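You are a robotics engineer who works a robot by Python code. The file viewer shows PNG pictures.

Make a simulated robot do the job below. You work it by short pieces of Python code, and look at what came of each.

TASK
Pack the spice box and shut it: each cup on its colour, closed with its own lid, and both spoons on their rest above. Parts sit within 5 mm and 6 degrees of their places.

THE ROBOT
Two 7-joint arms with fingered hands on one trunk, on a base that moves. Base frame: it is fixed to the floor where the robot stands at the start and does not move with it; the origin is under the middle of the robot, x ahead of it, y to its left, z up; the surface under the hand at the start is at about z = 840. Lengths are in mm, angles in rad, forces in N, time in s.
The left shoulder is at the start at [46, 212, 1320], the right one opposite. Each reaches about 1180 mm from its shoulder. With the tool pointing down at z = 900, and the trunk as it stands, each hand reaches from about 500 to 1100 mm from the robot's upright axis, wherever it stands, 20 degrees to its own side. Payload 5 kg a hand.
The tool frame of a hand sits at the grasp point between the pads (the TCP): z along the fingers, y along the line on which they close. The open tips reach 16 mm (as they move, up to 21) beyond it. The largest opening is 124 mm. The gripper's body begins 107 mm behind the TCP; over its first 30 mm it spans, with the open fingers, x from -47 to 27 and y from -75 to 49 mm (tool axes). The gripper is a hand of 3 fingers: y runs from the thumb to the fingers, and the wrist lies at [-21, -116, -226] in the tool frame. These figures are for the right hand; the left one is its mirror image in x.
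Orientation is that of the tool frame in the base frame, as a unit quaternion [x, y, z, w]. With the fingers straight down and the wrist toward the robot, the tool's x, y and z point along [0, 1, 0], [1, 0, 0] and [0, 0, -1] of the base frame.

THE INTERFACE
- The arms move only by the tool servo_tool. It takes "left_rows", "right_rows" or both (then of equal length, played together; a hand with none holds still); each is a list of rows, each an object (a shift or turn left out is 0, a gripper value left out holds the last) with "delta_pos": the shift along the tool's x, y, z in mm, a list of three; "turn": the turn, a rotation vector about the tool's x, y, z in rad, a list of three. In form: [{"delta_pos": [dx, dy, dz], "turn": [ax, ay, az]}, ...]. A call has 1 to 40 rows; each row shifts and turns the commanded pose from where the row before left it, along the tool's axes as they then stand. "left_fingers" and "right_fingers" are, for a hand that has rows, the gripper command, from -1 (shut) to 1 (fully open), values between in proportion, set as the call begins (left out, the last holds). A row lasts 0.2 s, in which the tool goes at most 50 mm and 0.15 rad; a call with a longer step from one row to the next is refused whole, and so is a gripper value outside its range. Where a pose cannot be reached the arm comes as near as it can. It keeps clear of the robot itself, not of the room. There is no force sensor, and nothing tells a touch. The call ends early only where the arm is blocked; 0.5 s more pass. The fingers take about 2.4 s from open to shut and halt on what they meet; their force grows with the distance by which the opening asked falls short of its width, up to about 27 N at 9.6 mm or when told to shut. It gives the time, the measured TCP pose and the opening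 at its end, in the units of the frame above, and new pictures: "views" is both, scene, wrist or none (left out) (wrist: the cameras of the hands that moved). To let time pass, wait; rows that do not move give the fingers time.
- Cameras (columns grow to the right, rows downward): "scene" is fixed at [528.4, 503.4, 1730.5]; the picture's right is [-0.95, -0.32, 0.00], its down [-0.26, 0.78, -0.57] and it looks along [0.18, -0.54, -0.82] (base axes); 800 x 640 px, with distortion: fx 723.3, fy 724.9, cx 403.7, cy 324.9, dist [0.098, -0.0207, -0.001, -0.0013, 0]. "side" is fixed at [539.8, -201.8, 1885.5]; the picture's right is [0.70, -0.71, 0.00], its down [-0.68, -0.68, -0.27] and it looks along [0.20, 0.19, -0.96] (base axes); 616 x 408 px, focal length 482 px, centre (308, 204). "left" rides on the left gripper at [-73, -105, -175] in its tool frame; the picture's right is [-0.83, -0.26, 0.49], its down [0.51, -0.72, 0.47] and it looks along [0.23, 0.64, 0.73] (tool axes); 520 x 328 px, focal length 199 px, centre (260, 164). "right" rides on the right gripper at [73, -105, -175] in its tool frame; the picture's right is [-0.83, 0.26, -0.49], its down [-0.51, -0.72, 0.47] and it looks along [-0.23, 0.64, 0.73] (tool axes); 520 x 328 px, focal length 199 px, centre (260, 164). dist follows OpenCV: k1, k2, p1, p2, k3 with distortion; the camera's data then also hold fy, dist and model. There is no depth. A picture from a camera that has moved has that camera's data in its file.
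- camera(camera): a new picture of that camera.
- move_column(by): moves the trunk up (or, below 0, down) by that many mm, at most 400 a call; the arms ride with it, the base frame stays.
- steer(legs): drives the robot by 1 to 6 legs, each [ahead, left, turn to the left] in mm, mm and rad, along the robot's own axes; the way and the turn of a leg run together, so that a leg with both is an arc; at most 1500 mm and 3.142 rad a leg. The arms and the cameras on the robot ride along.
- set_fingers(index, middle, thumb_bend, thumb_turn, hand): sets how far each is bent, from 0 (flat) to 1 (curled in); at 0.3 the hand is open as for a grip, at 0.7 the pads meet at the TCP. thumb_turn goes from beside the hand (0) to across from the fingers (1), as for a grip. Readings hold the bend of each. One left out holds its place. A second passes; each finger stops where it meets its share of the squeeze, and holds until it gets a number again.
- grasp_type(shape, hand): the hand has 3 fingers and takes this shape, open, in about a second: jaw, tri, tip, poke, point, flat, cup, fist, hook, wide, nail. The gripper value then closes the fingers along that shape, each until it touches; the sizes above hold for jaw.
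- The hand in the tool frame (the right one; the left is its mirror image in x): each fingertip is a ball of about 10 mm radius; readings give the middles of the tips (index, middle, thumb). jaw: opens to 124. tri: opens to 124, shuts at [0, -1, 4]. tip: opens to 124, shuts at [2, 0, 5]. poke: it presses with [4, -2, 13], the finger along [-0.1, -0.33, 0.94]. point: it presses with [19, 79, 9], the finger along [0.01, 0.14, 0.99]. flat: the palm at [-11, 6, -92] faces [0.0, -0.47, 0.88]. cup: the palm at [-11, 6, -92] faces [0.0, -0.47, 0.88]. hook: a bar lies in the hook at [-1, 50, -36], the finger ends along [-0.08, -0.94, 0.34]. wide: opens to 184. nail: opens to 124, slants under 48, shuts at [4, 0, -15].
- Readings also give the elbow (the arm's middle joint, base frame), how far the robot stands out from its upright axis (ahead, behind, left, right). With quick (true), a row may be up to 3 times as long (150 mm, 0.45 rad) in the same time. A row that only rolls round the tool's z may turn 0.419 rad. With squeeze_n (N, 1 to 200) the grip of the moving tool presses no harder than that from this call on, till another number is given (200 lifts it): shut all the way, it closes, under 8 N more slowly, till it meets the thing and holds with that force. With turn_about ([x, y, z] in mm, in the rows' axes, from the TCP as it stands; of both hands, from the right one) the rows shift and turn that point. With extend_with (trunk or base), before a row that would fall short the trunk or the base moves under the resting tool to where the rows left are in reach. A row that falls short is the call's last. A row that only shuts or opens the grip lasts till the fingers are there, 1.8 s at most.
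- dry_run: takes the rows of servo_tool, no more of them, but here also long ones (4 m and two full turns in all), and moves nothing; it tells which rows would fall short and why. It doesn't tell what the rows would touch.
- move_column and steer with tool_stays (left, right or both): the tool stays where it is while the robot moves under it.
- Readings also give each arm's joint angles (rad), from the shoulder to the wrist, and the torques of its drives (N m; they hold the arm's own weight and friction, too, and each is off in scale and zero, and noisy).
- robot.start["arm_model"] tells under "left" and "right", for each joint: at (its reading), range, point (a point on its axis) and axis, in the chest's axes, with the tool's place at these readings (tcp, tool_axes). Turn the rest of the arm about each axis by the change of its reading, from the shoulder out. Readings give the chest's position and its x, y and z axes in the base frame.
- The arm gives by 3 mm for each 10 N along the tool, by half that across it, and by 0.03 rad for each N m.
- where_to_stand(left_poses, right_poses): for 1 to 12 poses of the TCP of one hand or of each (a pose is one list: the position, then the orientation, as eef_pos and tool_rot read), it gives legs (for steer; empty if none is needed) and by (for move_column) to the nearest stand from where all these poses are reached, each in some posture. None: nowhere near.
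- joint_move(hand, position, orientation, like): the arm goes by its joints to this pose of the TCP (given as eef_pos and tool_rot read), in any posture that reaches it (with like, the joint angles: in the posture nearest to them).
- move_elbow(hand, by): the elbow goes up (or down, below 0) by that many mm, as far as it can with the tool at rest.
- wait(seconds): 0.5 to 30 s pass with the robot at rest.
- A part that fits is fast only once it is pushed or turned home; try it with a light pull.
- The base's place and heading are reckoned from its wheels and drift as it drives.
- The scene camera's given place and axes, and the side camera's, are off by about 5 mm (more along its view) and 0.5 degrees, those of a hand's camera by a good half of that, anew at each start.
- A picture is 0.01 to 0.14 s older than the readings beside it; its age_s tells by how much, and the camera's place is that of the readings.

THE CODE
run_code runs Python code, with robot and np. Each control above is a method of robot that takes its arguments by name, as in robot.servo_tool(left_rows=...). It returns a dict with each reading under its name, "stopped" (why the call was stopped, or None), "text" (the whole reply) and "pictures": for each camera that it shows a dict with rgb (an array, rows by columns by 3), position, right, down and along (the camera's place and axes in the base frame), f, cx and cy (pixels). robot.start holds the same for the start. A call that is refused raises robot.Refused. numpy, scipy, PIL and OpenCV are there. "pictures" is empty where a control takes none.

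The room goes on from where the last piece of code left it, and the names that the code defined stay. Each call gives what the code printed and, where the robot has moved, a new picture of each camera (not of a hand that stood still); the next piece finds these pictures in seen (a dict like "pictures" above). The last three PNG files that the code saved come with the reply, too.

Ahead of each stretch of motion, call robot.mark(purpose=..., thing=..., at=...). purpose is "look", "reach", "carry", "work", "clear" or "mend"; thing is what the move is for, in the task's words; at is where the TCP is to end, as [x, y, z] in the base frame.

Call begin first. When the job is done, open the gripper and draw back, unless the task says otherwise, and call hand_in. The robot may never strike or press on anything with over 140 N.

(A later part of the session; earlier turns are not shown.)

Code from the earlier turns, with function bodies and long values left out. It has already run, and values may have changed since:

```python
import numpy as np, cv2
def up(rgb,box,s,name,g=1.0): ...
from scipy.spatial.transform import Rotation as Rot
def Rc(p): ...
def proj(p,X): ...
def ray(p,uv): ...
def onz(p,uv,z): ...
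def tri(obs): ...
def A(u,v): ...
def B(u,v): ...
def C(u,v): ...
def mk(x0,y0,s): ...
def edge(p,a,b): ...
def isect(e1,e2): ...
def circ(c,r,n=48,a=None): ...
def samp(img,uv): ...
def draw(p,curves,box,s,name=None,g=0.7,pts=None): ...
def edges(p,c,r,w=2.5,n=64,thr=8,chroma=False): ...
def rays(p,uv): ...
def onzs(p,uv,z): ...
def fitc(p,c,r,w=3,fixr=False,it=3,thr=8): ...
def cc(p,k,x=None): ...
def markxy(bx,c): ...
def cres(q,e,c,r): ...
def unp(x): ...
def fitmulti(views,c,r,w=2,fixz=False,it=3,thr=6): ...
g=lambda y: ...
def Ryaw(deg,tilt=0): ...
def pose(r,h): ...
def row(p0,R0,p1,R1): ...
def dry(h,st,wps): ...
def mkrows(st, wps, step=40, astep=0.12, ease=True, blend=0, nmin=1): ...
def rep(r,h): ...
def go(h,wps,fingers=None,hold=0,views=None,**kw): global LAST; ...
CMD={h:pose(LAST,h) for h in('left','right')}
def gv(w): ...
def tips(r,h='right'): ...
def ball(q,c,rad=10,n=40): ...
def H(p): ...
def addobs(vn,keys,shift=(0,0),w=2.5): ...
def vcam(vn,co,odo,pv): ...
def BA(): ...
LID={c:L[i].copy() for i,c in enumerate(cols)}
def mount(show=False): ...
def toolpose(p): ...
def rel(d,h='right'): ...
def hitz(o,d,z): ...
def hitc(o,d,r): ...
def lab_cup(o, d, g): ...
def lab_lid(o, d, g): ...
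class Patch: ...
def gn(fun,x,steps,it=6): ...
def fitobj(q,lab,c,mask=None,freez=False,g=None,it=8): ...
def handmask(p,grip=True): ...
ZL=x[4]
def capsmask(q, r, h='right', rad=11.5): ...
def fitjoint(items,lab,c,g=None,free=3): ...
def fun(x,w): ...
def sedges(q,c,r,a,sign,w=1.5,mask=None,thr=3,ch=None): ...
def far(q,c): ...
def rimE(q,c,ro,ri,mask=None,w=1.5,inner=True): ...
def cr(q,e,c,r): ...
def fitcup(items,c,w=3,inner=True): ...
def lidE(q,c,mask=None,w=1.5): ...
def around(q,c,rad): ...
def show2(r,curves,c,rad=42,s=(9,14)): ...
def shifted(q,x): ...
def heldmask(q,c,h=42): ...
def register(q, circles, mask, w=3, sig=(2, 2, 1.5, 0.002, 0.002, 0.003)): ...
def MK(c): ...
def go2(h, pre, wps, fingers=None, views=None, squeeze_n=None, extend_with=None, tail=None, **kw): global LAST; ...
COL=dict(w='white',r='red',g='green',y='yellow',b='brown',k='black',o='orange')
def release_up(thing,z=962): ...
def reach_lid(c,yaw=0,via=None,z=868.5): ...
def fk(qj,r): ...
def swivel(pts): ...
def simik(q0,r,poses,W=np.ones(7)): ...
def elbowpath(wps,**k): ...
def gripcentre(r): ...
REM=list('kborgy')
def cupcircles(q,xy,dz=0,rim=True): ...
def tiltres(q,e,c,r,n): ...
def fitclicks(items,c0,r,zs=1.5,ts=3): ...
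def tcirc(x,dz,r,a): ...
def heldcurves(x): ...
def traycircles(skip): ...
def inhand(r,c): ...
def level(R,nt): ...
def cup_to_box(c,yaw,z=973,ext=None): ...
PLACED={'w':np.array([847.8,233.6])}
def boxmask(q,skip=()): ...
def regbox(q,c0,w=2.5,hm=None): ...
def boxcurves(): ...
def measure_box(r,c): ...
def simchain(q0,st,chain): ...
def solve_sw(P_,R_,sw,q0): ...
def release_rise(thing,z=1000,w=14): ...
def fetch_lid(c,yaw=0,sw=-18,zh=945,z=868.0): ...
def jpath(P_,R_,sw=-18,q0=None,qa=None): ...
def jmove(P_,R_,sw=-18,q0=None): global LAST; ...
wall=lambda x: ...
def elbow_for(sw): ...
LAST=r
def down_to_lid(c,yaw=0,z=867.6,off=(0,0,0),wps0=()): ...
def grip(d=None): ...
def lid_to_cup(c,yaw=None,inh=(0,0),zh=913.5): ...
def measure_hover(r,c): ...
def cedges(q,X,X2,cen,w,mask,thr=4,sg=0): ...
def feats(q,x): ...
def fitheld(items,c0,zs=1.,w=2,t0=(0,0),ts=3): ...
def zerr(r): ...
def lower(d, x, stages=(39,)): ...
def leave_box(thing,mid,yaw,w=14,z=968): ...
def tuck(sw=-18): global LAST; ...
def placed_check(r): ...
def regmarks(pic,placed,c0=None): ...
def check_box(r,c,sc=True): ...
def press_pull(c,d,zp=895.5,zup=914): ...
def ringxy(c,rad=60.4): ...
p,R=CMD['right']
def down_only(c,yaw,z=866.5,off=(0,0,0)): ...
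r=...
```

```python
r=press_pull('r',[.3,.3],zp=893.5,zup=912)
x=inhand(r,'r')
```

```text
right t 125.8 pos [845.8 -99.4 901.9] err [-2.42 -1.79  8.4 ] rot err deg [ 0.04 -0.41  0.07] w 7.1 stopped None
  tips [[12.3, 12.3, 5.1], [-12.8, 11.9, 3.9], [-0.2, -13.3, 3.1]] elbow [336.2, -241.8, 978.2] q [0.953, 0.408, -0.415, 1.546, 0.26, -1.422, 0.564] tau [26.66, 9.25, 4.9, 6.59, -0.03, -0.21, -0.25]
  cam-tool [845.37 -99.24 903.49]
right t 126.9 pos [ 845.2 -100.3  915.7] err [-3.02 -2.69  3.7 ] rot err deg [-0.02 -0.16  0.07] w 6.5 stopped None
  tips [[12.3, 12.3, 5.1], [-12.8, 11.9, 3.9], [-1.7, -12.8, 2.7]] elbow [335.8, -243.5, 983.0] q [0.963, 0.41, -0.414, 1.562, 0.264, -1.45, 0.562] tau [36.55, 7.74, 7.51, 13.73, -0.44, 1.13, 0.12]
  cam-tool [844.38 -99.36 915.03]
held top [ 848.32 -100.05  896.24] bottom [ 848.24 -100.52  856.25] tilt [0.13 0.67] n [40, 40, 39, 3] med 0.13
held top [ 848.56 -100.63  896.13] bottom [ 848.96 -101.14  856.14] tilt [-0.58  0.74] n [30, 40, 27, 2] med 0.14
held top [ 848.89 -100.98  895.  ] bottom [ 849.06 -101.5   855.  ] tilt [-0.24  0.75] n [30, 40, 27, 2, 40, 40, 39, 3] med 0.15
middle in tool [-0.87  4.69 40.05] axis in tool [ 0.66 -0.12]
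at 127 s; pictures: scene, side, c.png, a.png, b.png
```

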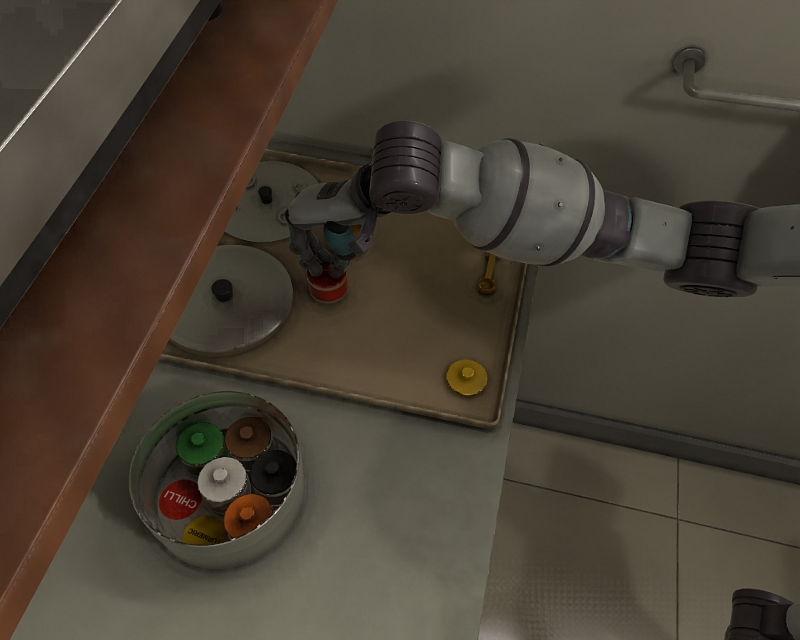

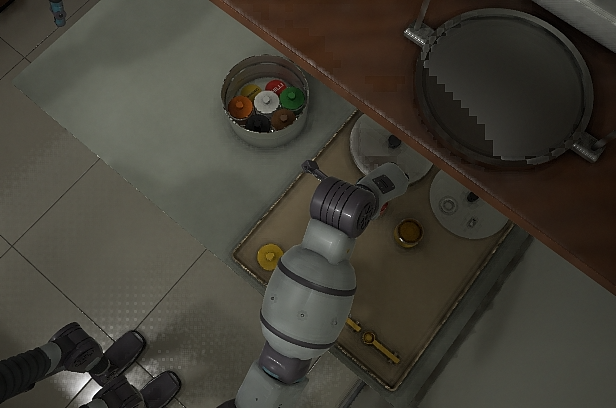

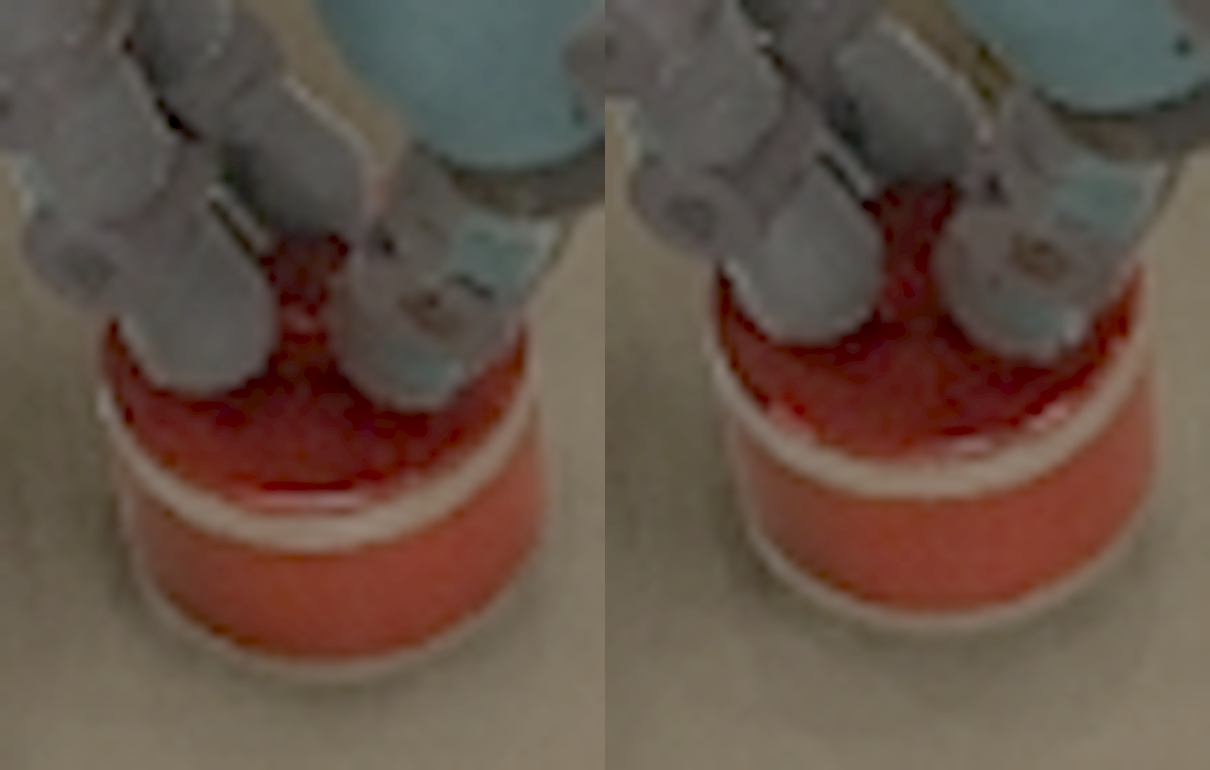

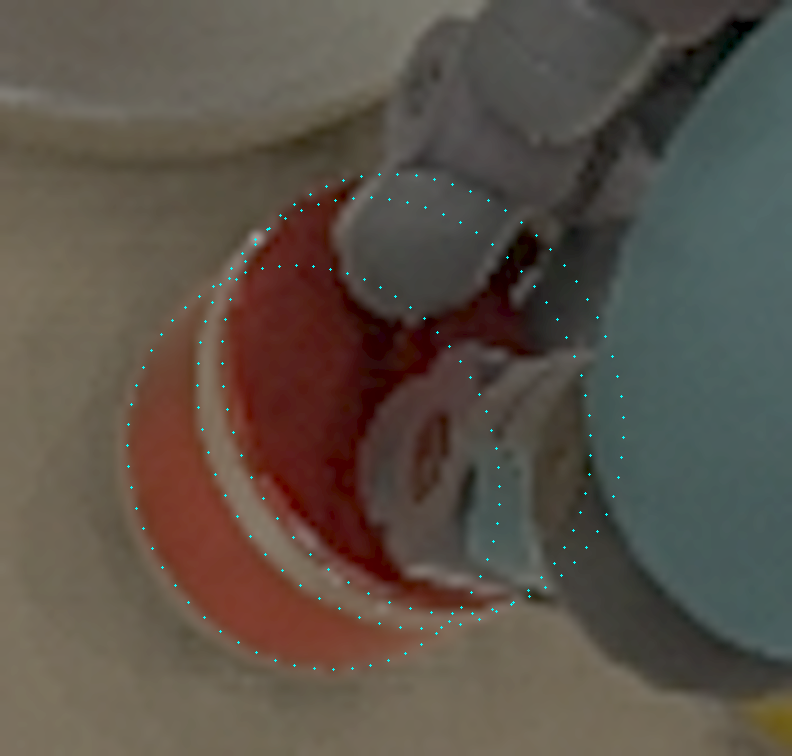

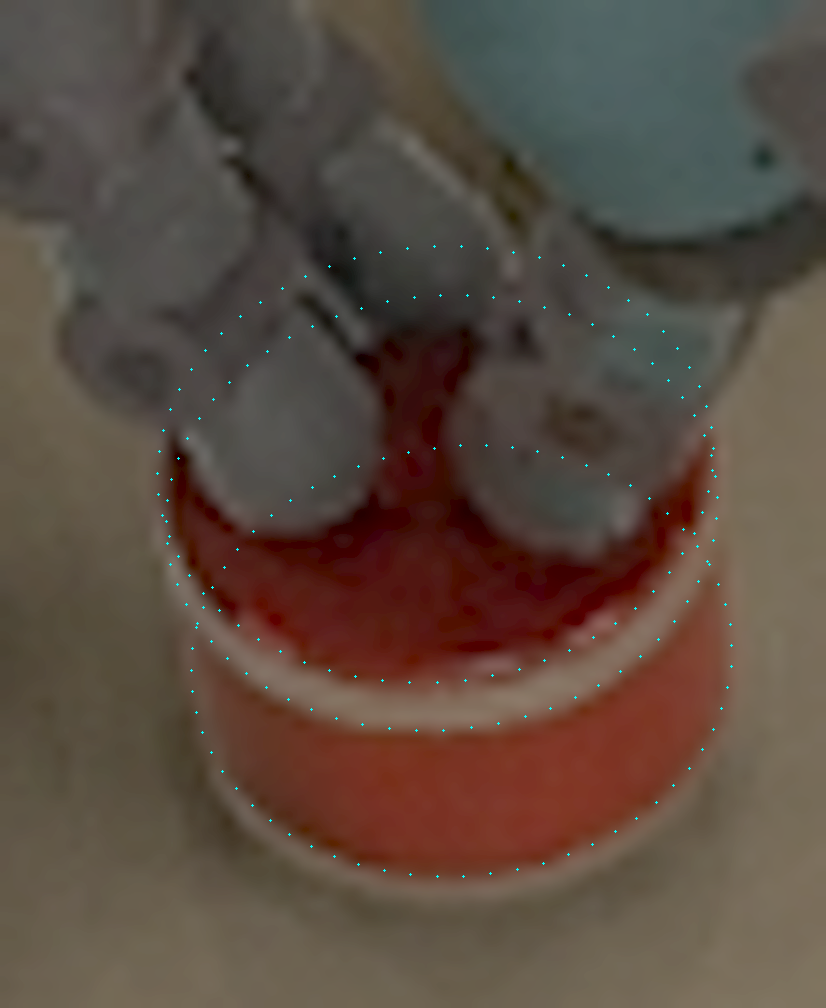

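```python
OFFB=np.array([0.5,1.5,0])
r=cup_to_box('r',-68,z=969)
if r: x=check_box(r,'r',sc=False)
```

```text
elbow most right [ 346.66 -239.2   989.31] end [ 460.34  128.57 1174.94] q [ 1.49 -0.38 -0.52  0.53 -0.31 -1.78  1.67]
right t 130.6 pos [899.6 265.  968.6] err [-1.52 -2.05 -0.4 ] rot err deg [ 0.02 -0.05 -0.32] w 6.6 stopped None
  tips [[11.7, 11.3, 5.3], [-12.8, 11.9, 3.9], [-1.7, -12.8, 2.7]] elbow [484.4, 89.8, 1201.6] q [1.592, -0.265, -1.063, 0.557, 0.298, -1.798, 1.845] tau [45.38, -2.51, 4.91, 10.29, -1.6, -0.07, 0.13]
  cam-tool [899.7  266.18 970.29]
reg [ 1.   -0.22 -0.9 ] [ 0.03 -0.01  0.03] n [10, 33, 22, 27, 0, 64, 0] med px 0.26
as held before: top [902.24 261.64 949.25] bottom [902.46 261.7  909.25]
held top [902.41 261.42 949.22] bottom [902.72 261.43 909.22] tilt [-0.43 -0.02] n [28, 32, 27, 2] med 0.2
target [902.12 261.22] {'w': 59.4, 'k': 121.0, 'b': 105.3, 'o': 104.8, 'g': 61.6}
at 131 s; pictures: scene, right, side, a.png, b.png
```

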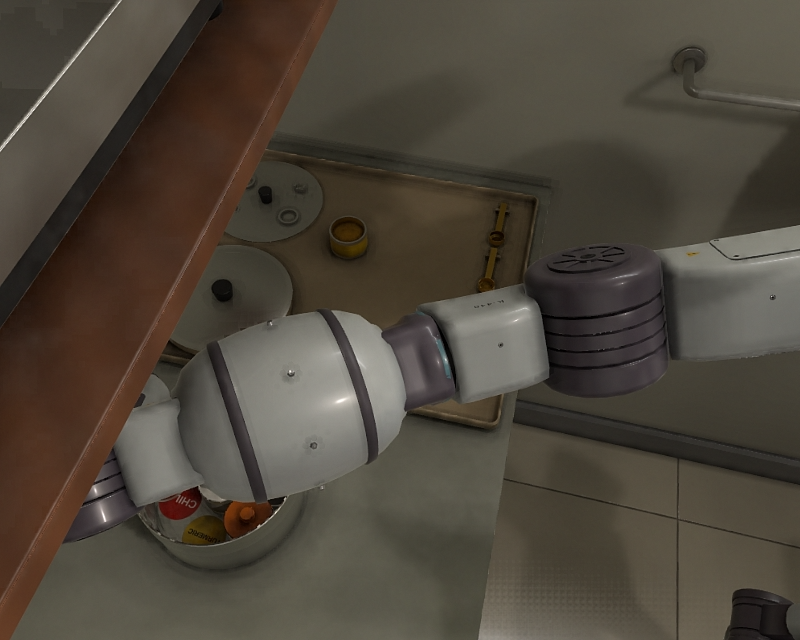

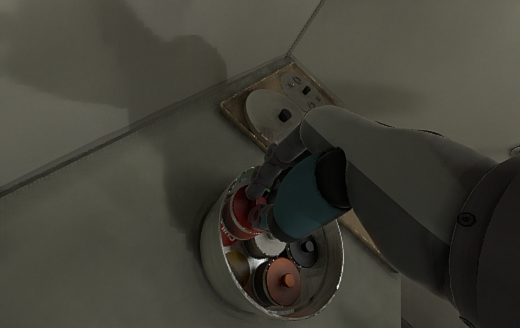

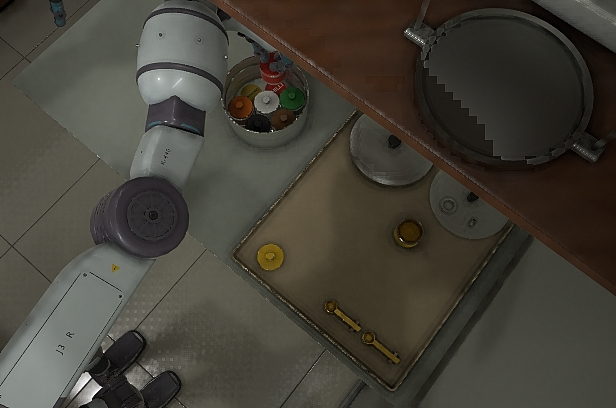

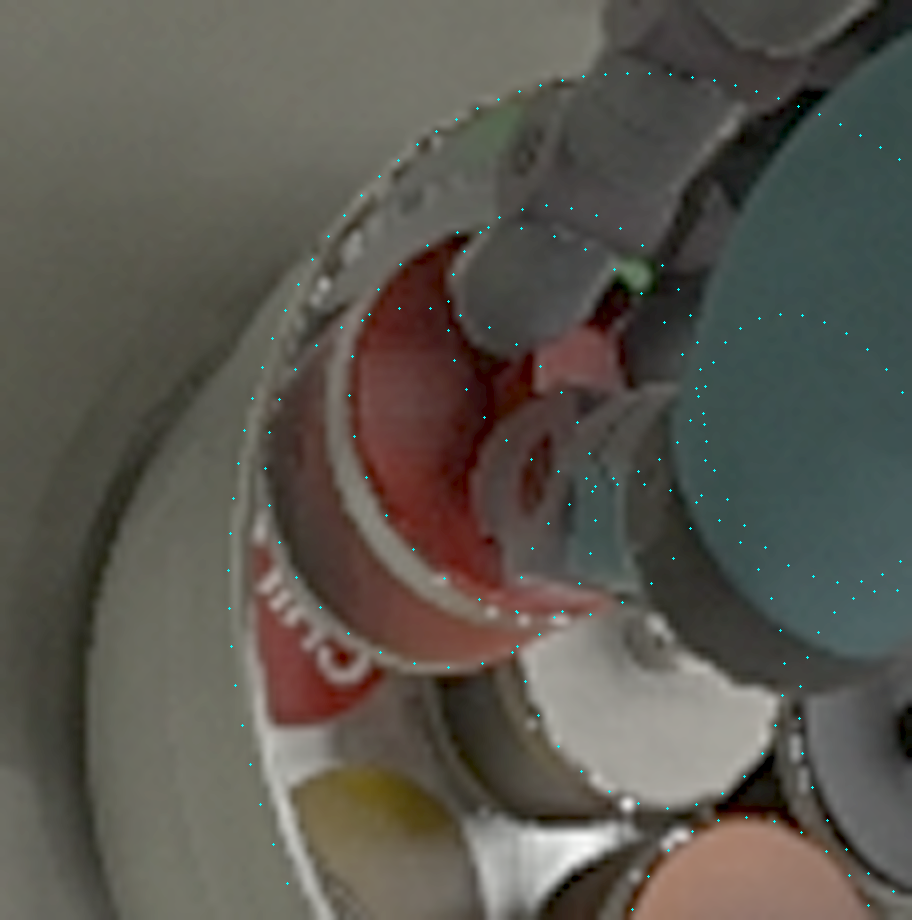

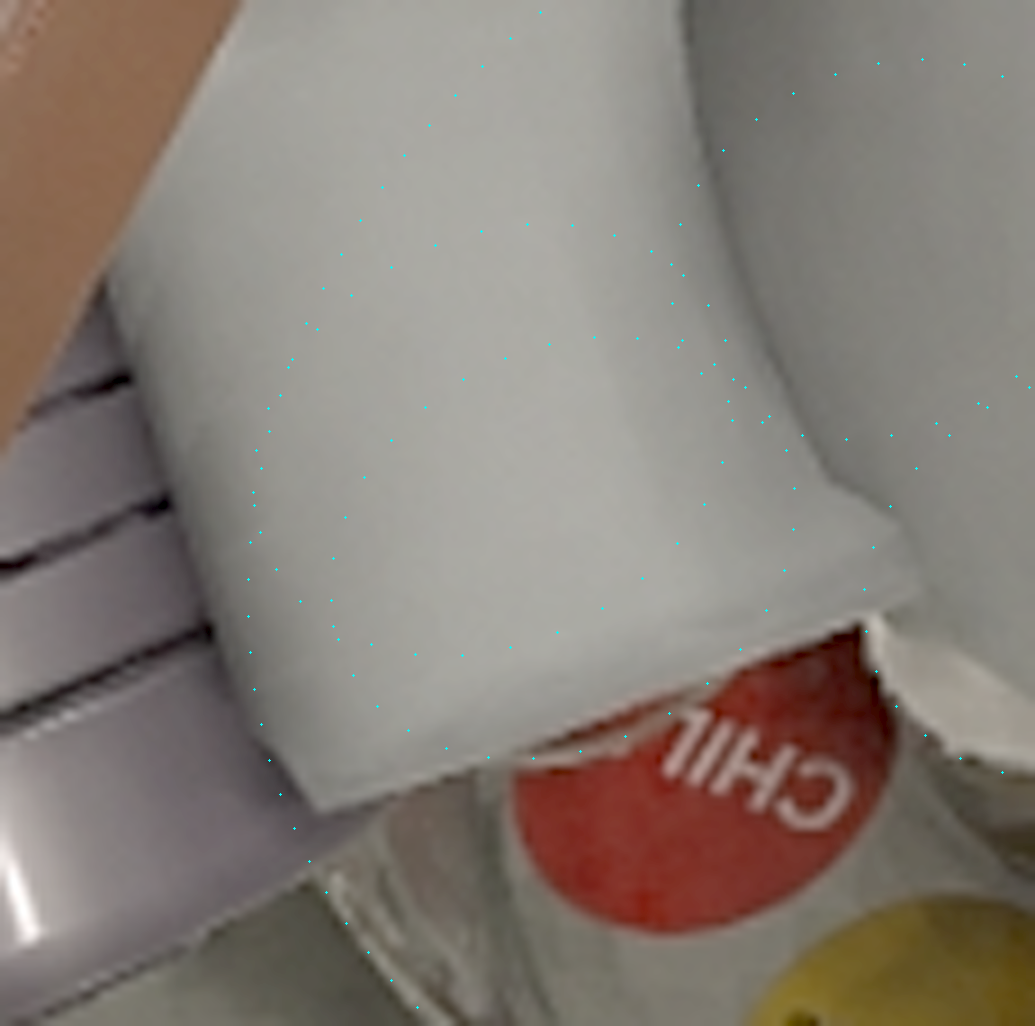

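```python
print(dry('right',CMD['right'],[(CMD['right'][0]+[-.2,-1,-z],CMD['right'][1]) for z in(20,45,70)])['text'].split('\n')[0])
r=lower([-.2,-.9],x,stages=(59,39))
x=check_box(r,'r',sc=False)
```

```text
every row is in reach
right t 131.7 pos [900.3 263.8 958.4] err [-0.62 -2.35  0.77] rot err deg [-0.1  -0.07 -0.33] w 6.6 stopped None
  tips [[11.7, 11.3, 5.3], [-12.8, 11.9, 3.9], [-1.7, -12.8, 2.7]] elbow [485.8, 88.9, 1205.6] q [1.609, -0.253, -1.162, 0.546, 0.403, -1.772, 1.876] tau [47.38, -2.19, 4.75, 8.6, -1.6, -0.2, 0.12]
  cam-tool [900.97 264.2  959.07]
  ez 0.7
right t 132.9 pos [899.7 264.1 939.2] err [-1.22 -2.05  1.57] rot err deg [ 0.02 -0.05 -0.44] w 6.6 stopped None
  tips [[11.7, 11.3, 5.3], [-12.8, 11.9, 3.9], [-1.7, -12.8, 2.7]] elbow [488.0, 83.6, 1210.1] q [1.63, -0.251, -1.309, 0.518, 0.552, -1.721, 1.92] tau [45.33, -3.39, 4.85, 5.3, -1.51, -0.16, 0.19]
  cam-tool [900.37 262.89 939.41]
  ez 1.2
right t 134.5 pos [900.5 265.8 903.4] err [-0.42 -0.35  1.57] rot err deg [-0.14  0.15 -0.32] w 6.8 stopped None
  tips [[11.7, 11.3, 5.3], [-12.8, 11.9, 3.9], [-1.7, -12.8, 2.7]] elbow [476.8, 111.0, 1205.9] q [1.613, -0.305, -1.37, 0.386, 0.592, -1.627, 1.915] tau [43.32, -2.89, 3.2, 3.92, -1.16, -0.23, 0.06]
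  cam-tool [900.93 266.22 904.21]
  ez 1.5
reg [ 1.03 -0.59 -1.14] [ 0.   -0.02 -0.11] n [0, 22, 10, 30, 0, 62, 0] med px 0.38
as held before: top [903.22 261.3  882.98] bottom [903.43 261.41 842.98]
held top [901.29 242.25 882.98] bottom [901.49 242.34 842.98] tilt [-0.29 -0.13] n [8, 1, 4, 0] med 0.48
target [902.12 261.22] {'w': 59.4, 'k': 121.0, 'b': 105.3, 'o': 104.8, 'g': 61.6}
at 134 s; pictures: scene, right, side, a.png, b.png
```

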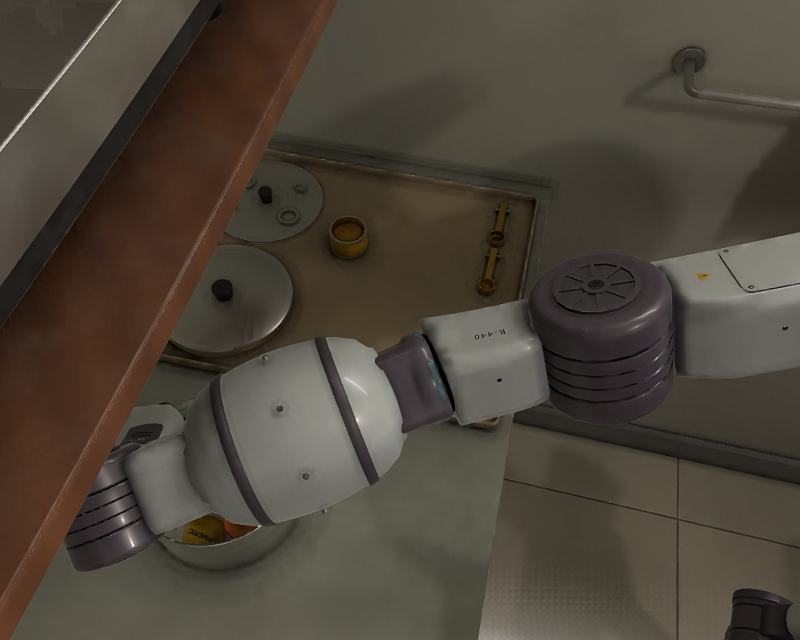

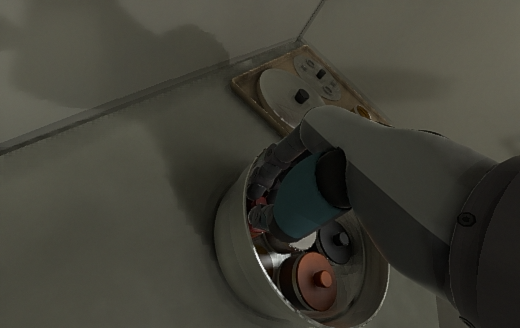

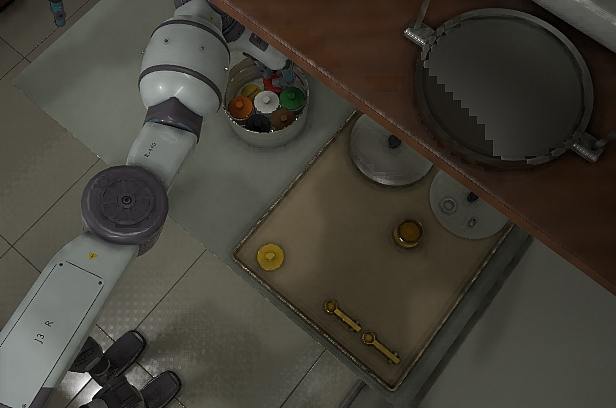

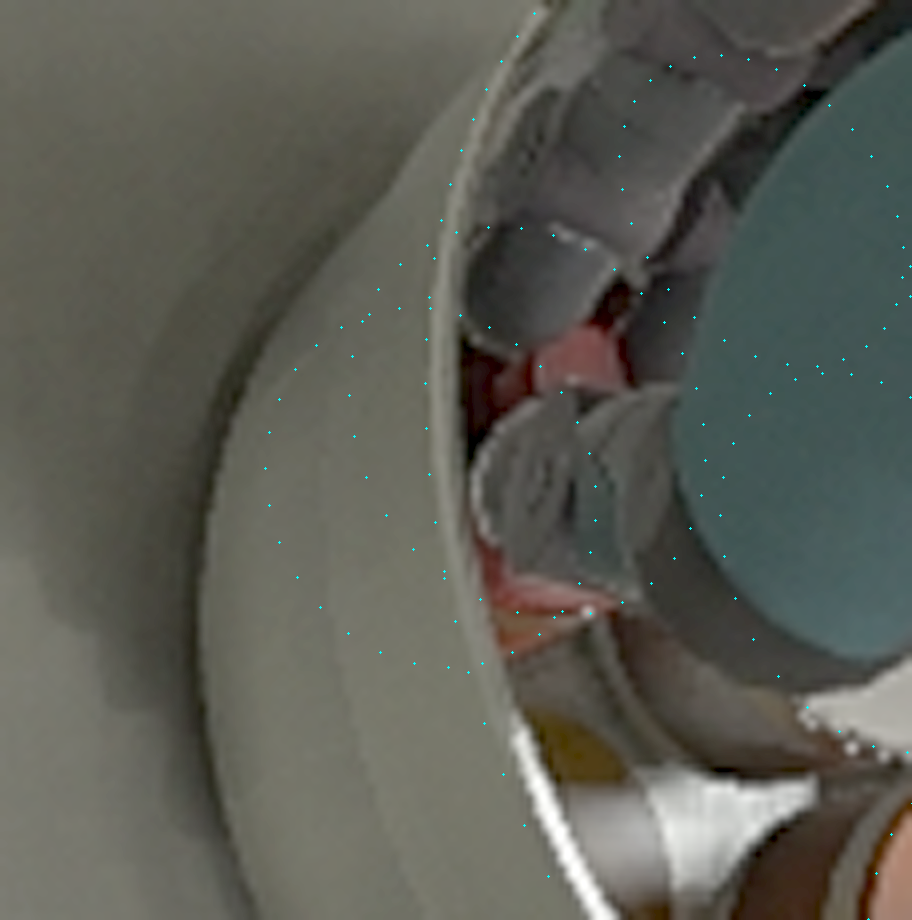

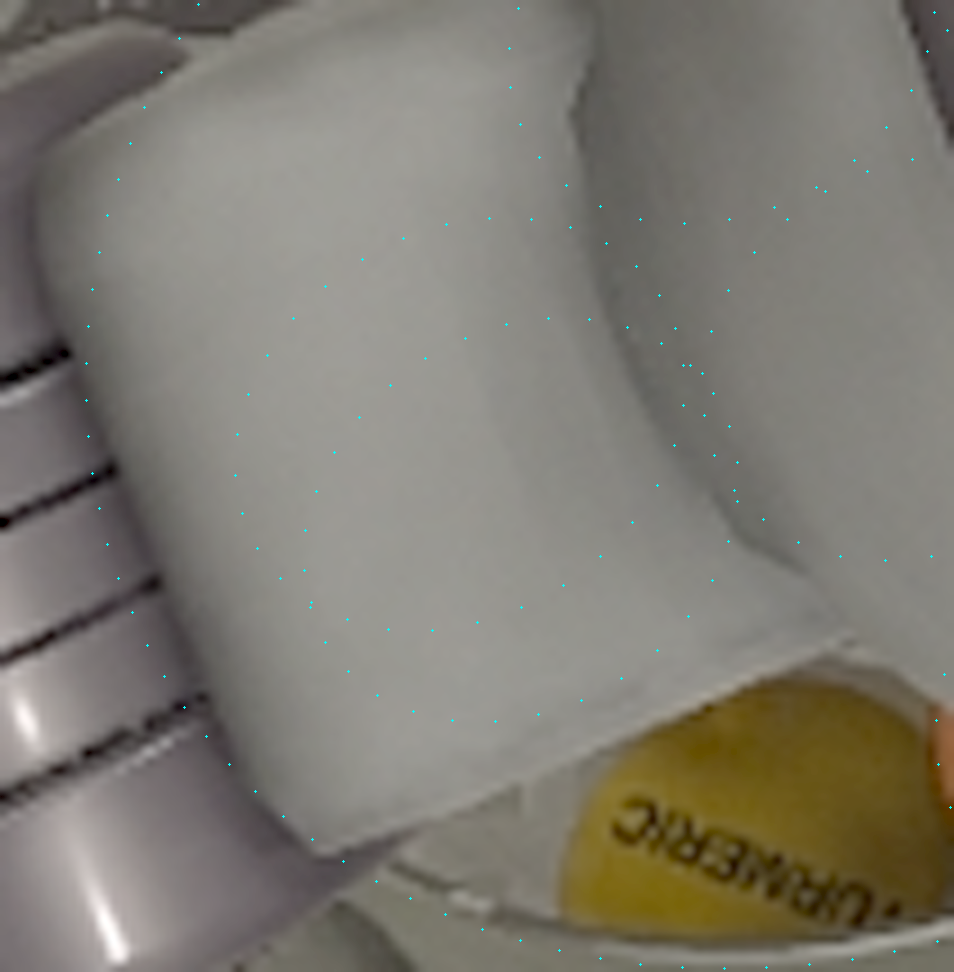

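```python
PLACED['r']=np.array([902.5,261.]);REM.remove('r')
p,R=CMD['right']
for mid,yw in [([770,110,975],-35),([750,80,970],-35),([730,60,965],-40),([720,60,965],-25)]:
    simchain(LAST['right_joint angles'],CMD['right'],[(str(mid)+str(yw),[([p[0],p[1],980],R),(mid,Ryaw(yw))])])
    print(dry('right',CMD['right'],[([p[0],p[1],980],R),(mid,Ryaw(yw))])['text'].split('\n')[0])
```

```text
[770, 110, 975]-35 elbow right [ 471.62 -240.25 1181.54] swivel -76 q [ 1.57  0.44 -1.39  1.68  0.64 -1.77  1.73]
every row is in reach
  [750, 80, 970]-35 elbow right [ 455.98 -272.41 1178.7 ] swivel -77 q [ 1.55  0.52 -1.39  1.77  0.64 -1.77  1.74]
every row is in reach
  [730, 60, 965]-40 elbow right [ 446.53 -285.88 1172.13] swivel -77 q [ 1.52  0.55 -1.38  1.82  0.64 -1.83  1.82]
every row is in reach
  [720, 60, 965]-25 elbow right [ 431.23 -317.43 1182.22] swivel -79 q [ 1.54  0.62 -1.41  1.9   0.64 -1.67  1.63]
every row is in reach
at 134 s; pictures: scene, side
```

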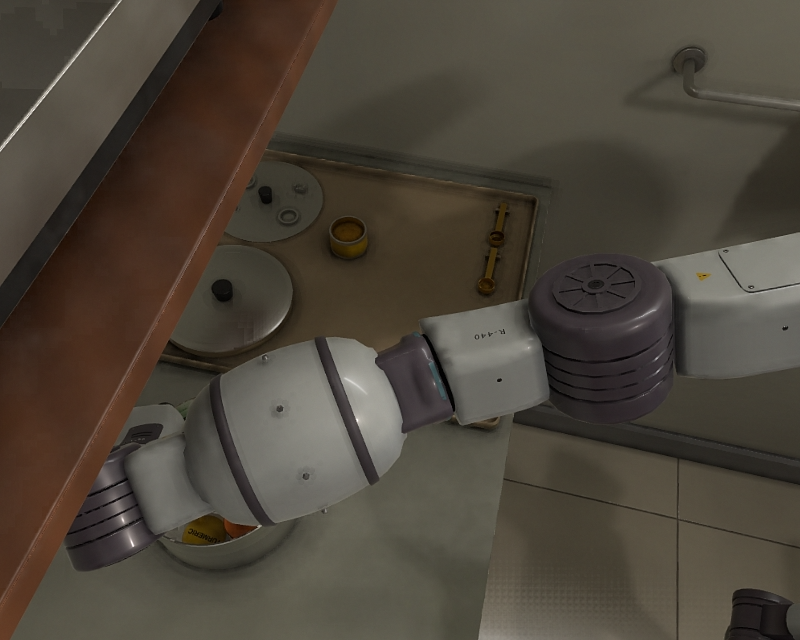

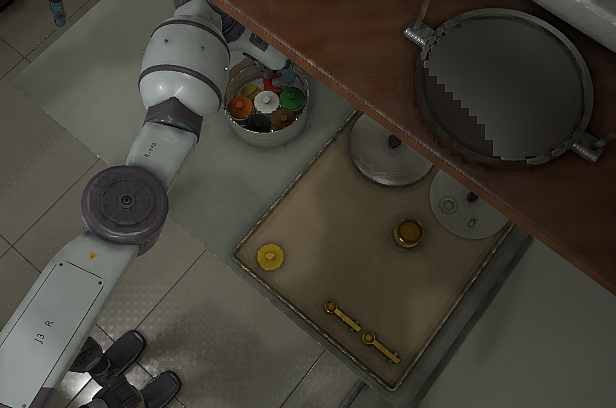

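```python
r=leave_box('chilli cup',[762,100,970],-32)
if r and not r['stopped']:
    RL=r;robot.mark(purpose='reach',thing='yellow lid',at=[609.5,-23.7,868]);tuck(-20)
    e=CMD['right'][0]-np.array(LAST['right_eef_pos']);print('cmd-true',e)
    r=down_to_lid('y',yaw=-10,z=865.8,off=np.array([1.5,1.5,0]))
    if r: placed_check(r)
```

```text
elbow most right [ 463.89 -257.37 1180.69] end [ 463.89 -257.37 1180.69] q [ 1.56  0.48 -1.4   1.73  0.64 -1.73  1.69]
right t 138.6 pos [761.6  97.7 971.1] err [-0.4 -2.3  1.1] rot err deg [ 0.21 -0.14 -0.1 ] w 14.2 stopped None
  tips [[11.6, 15.6, 5.7], [-12.9, 16.6, 4.3], [0.0, -18.0, 3.6]] elbow [473.7, -264.2, 1230.5] q [1.681, 0.503, -1.555, 1.737, 0.742, -1.658, 1.789] tau [38.88, 1.49, 14.83, 1.61, -1.28, 0.11, 0.13]
  cam-tool [761.78  98.23 971.88]
swivel now -85 to [352.67 -79.04 951.98] q [ 0.95  0.07 -0.52  1.74 -0.2  -1.91  0.92]
right t 141.2 pos [761.5  97.6 971.1] err [-0.5 -2.4  1.1] rot err deg [ 0.   -0.   -0.26] w 14.2 stopped None
  tips [[11.6, 15.6, 5.7], [-12.9, 16.6, 4.3], [0.0, -18.0, 3.6]] elbow [356.6, -83.7, 955.1] q [0.963, 0.079, -0.534, 1.733, -0.187, -1.915, 0.935] tau [34.77, -1.48, 4.26, 13.61, -1.11, 1.11, 0.27]
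swivel -21.365711868209903
cmd-true [ 0.5  2.4 -1.1]
elbow most right [ 176.66 -247.85  896.53] end [ 176.66 -247.85  896.53] q [ 0.55  0.42 -0.4   2.16  0.1  -1.66  0.68]
right t 144.4 pos [608.5 -22.2 867.7] err [-2.8   0.05  1.9 ] rot err deg [ 0.32 -0.03 -0.14] w 21.1 stopped None
  tips [[11.3, 20.0, 4.9], [-12.4, 19.8, 4.0], [-0.4, -22.4, 3.0]] elbow [172.1, -269.8, 903.7] q [0.548, 0.476, -0.447, 2.155, 0.12, -1.621, 0.752] tau [19.9, 8.91, 5.87, 13.05, -0.54, 0.9, 0.11]
  cam-tool [608.83 -22.37 868.21]
w [849.54 233.93 884.48] off mark [1.19 0.21] 4.4
k [794.31 206.43 884.48] off mark [-0.5   0.09] 3.7
b [844.56 172.87 884.48] off mark [-0.73 -0.79] 3.5
o [797.51 267.14 884.48] off mark [-0.36  0.76] 4.2
g [897.42 199.59 884.48] off mark [-1.4  -1.45] 3.8
r [902.41 261.26 884.48] off mark [0.54 0.17] 3.8
at 144 s; pictures: scene, right, side, a.png, b.png, c.png
```

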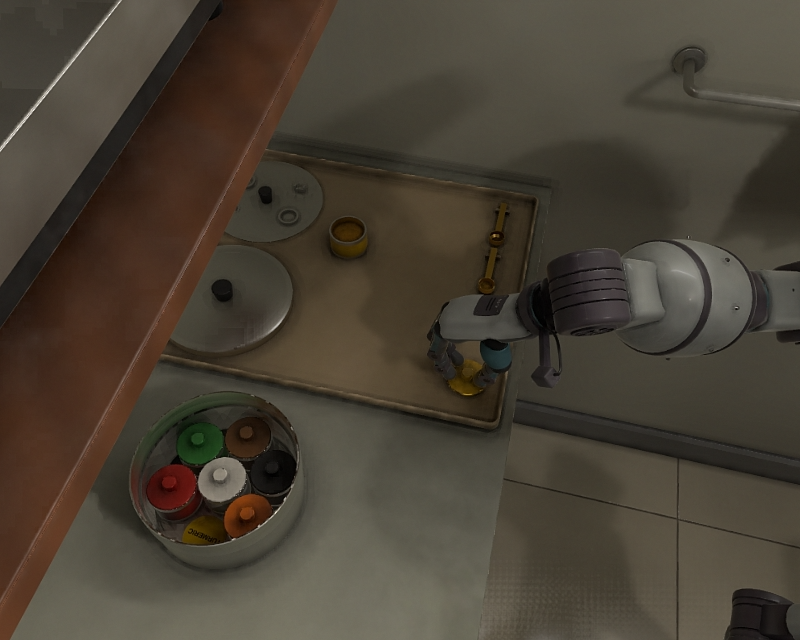

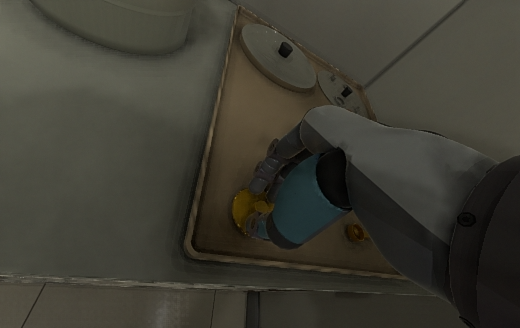

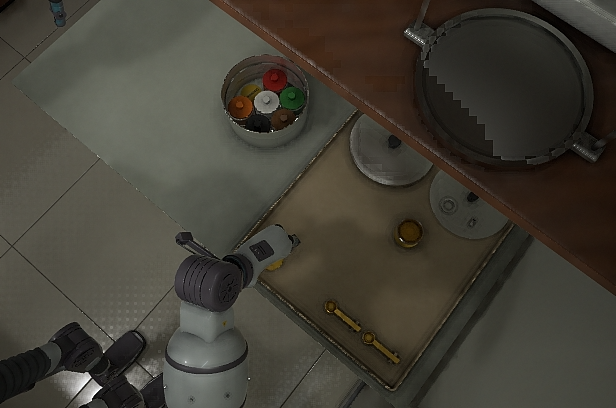

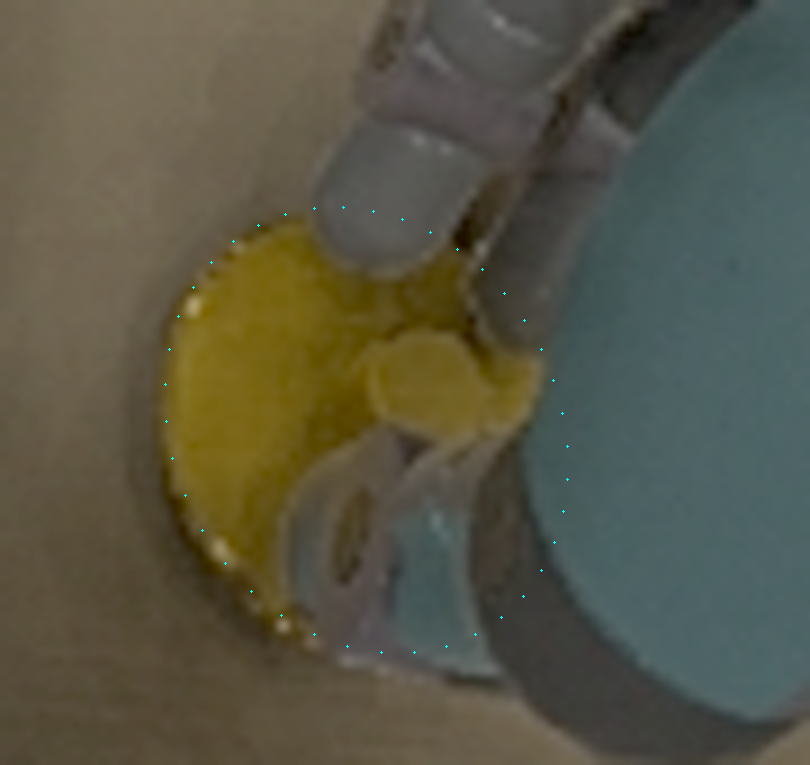

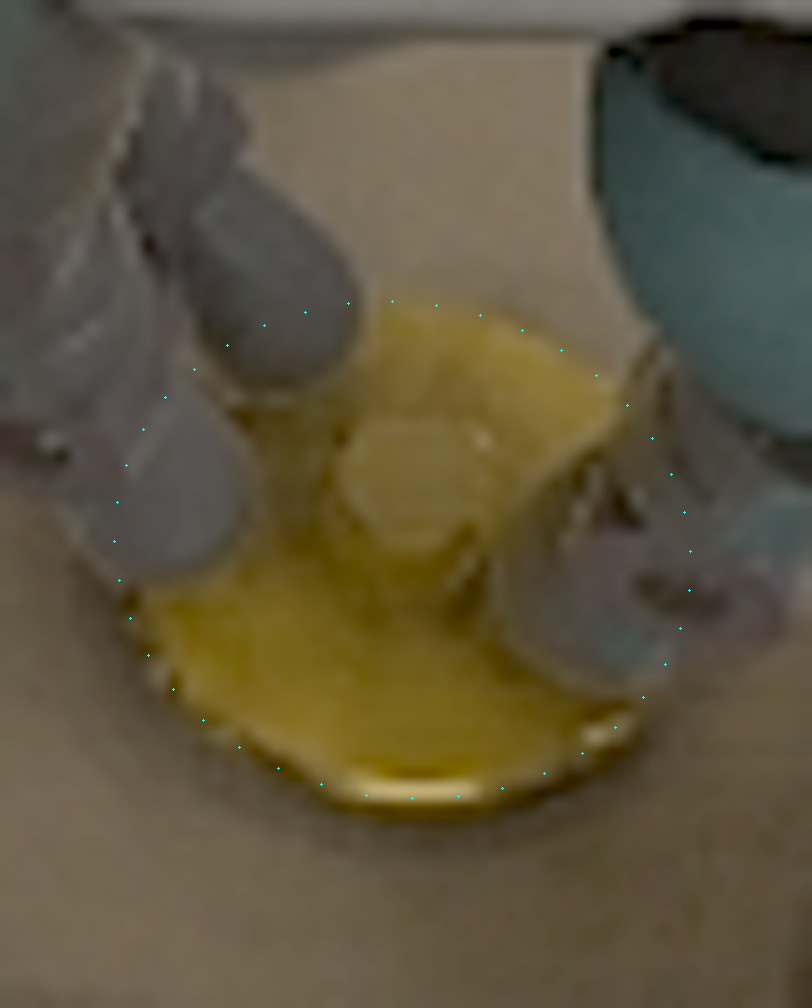

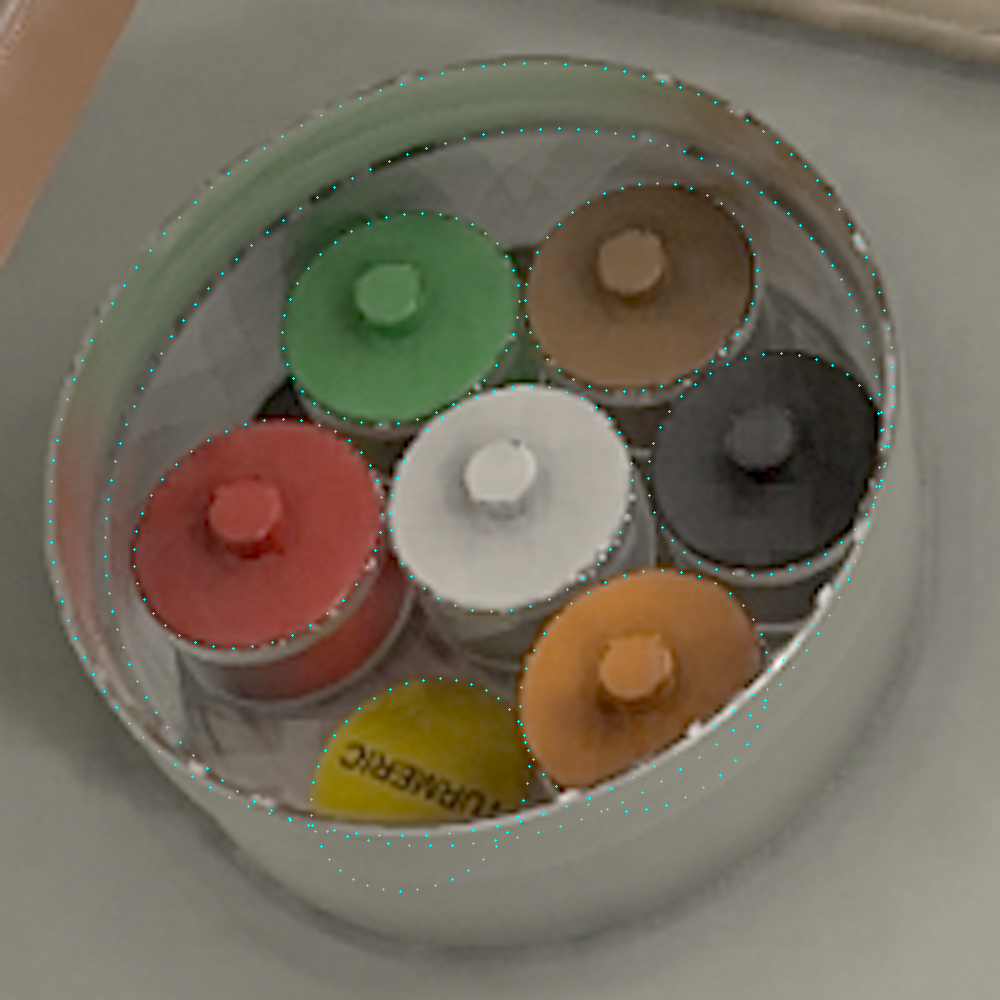

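```python
PLACED.update(r=np.array([902.4,261.2]),o=np.array([797.5,267.0]),g=np.array([897.5,199.7]),b=np.array([844.6,172.9]))
r=grip([.5,-1,-.5]);print(gripcentre(r))
OFF=np.array([1.8,1.2,0])
if r['right_width']<10 and gripcentre(r)[1]>13.5:
    r=lid_to_cup('y',-15,inh=gripcentre(r)[0]*[1,.7]+[0,2.3],zh=912);print(gripcentre(r));d=measure_hover(r,'y')
```

```text
right t 145.4 pos [610.5 -24.3 868.5] err [-1.3  -1.05  3.2 ] rot err deg [ 0.41  0.05 -0.14] w 9.9 stopped None
  tips [[11.5, 11.8, 5.3], [-12.3, 14.8, 5.5], [-0.3, -15.2, 2.7]] elbow [177.0, -270.6, 906.5] q [0.548, 0.478, -0.443, 2.154, 0.124, -1.621, 0.752] tau [19.53, 8.8, 5.6, 11.53, -0.69, 0.94, 0.18]
(array([-1.88,  1.57]), np.float64(16.84265211737552))
elbow most right [ 287.8  -282.43  967.83] end [ 327.58 -276.09  994.58] q [ 0.96  0.48 -0.32  1.49  0.31 -1.4   0.49]
right t 148.9 pos [ 853.7 -198.3  912.8] err [-0.91 -2.32  0.8 ] rot err deg [-0.18 -0.14  0.14] w 7.4 stopped None
  tips [[11.6, 10.8, 4.2], [-11.6, 14.6, 3.9], [0.2, -12.4, 3.3]] elbow [324.9, -282.0, 992.9] q [0.953, 0.485, -0.318, 1.501, 0.314, -1.398, 0.489] tau [35.55, 11.47, 8.32, 14.65, -0.39, 1.34, 0.19]
  cam-tool [ 854.4  -198.25  913.11]
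(array([-1.61,  2.89]), np.float64(15.395205187848807))
reg [-1.32  0.37 -0.88] [ 0.    0.01 -0.01] n [24, 40] med px 0.17
tool+19 [ 853.16 -197.93  893.24] cup [ 855.6  -199.88  881.98]
hand (array([ 850.95, -200.37,  893.24]), [8, 1], 0.26) 
scene (array([ 857.56, -200.41,  893.24]), [36, 4], 0.16) 
joint (array([ 857.5 , -200.36,  893.24]), [24, 2, 36, 4], 0.16)
suggest [-1.9   0.48]
at 149 s; pictures: scene, right, side, a.png, b.png
```

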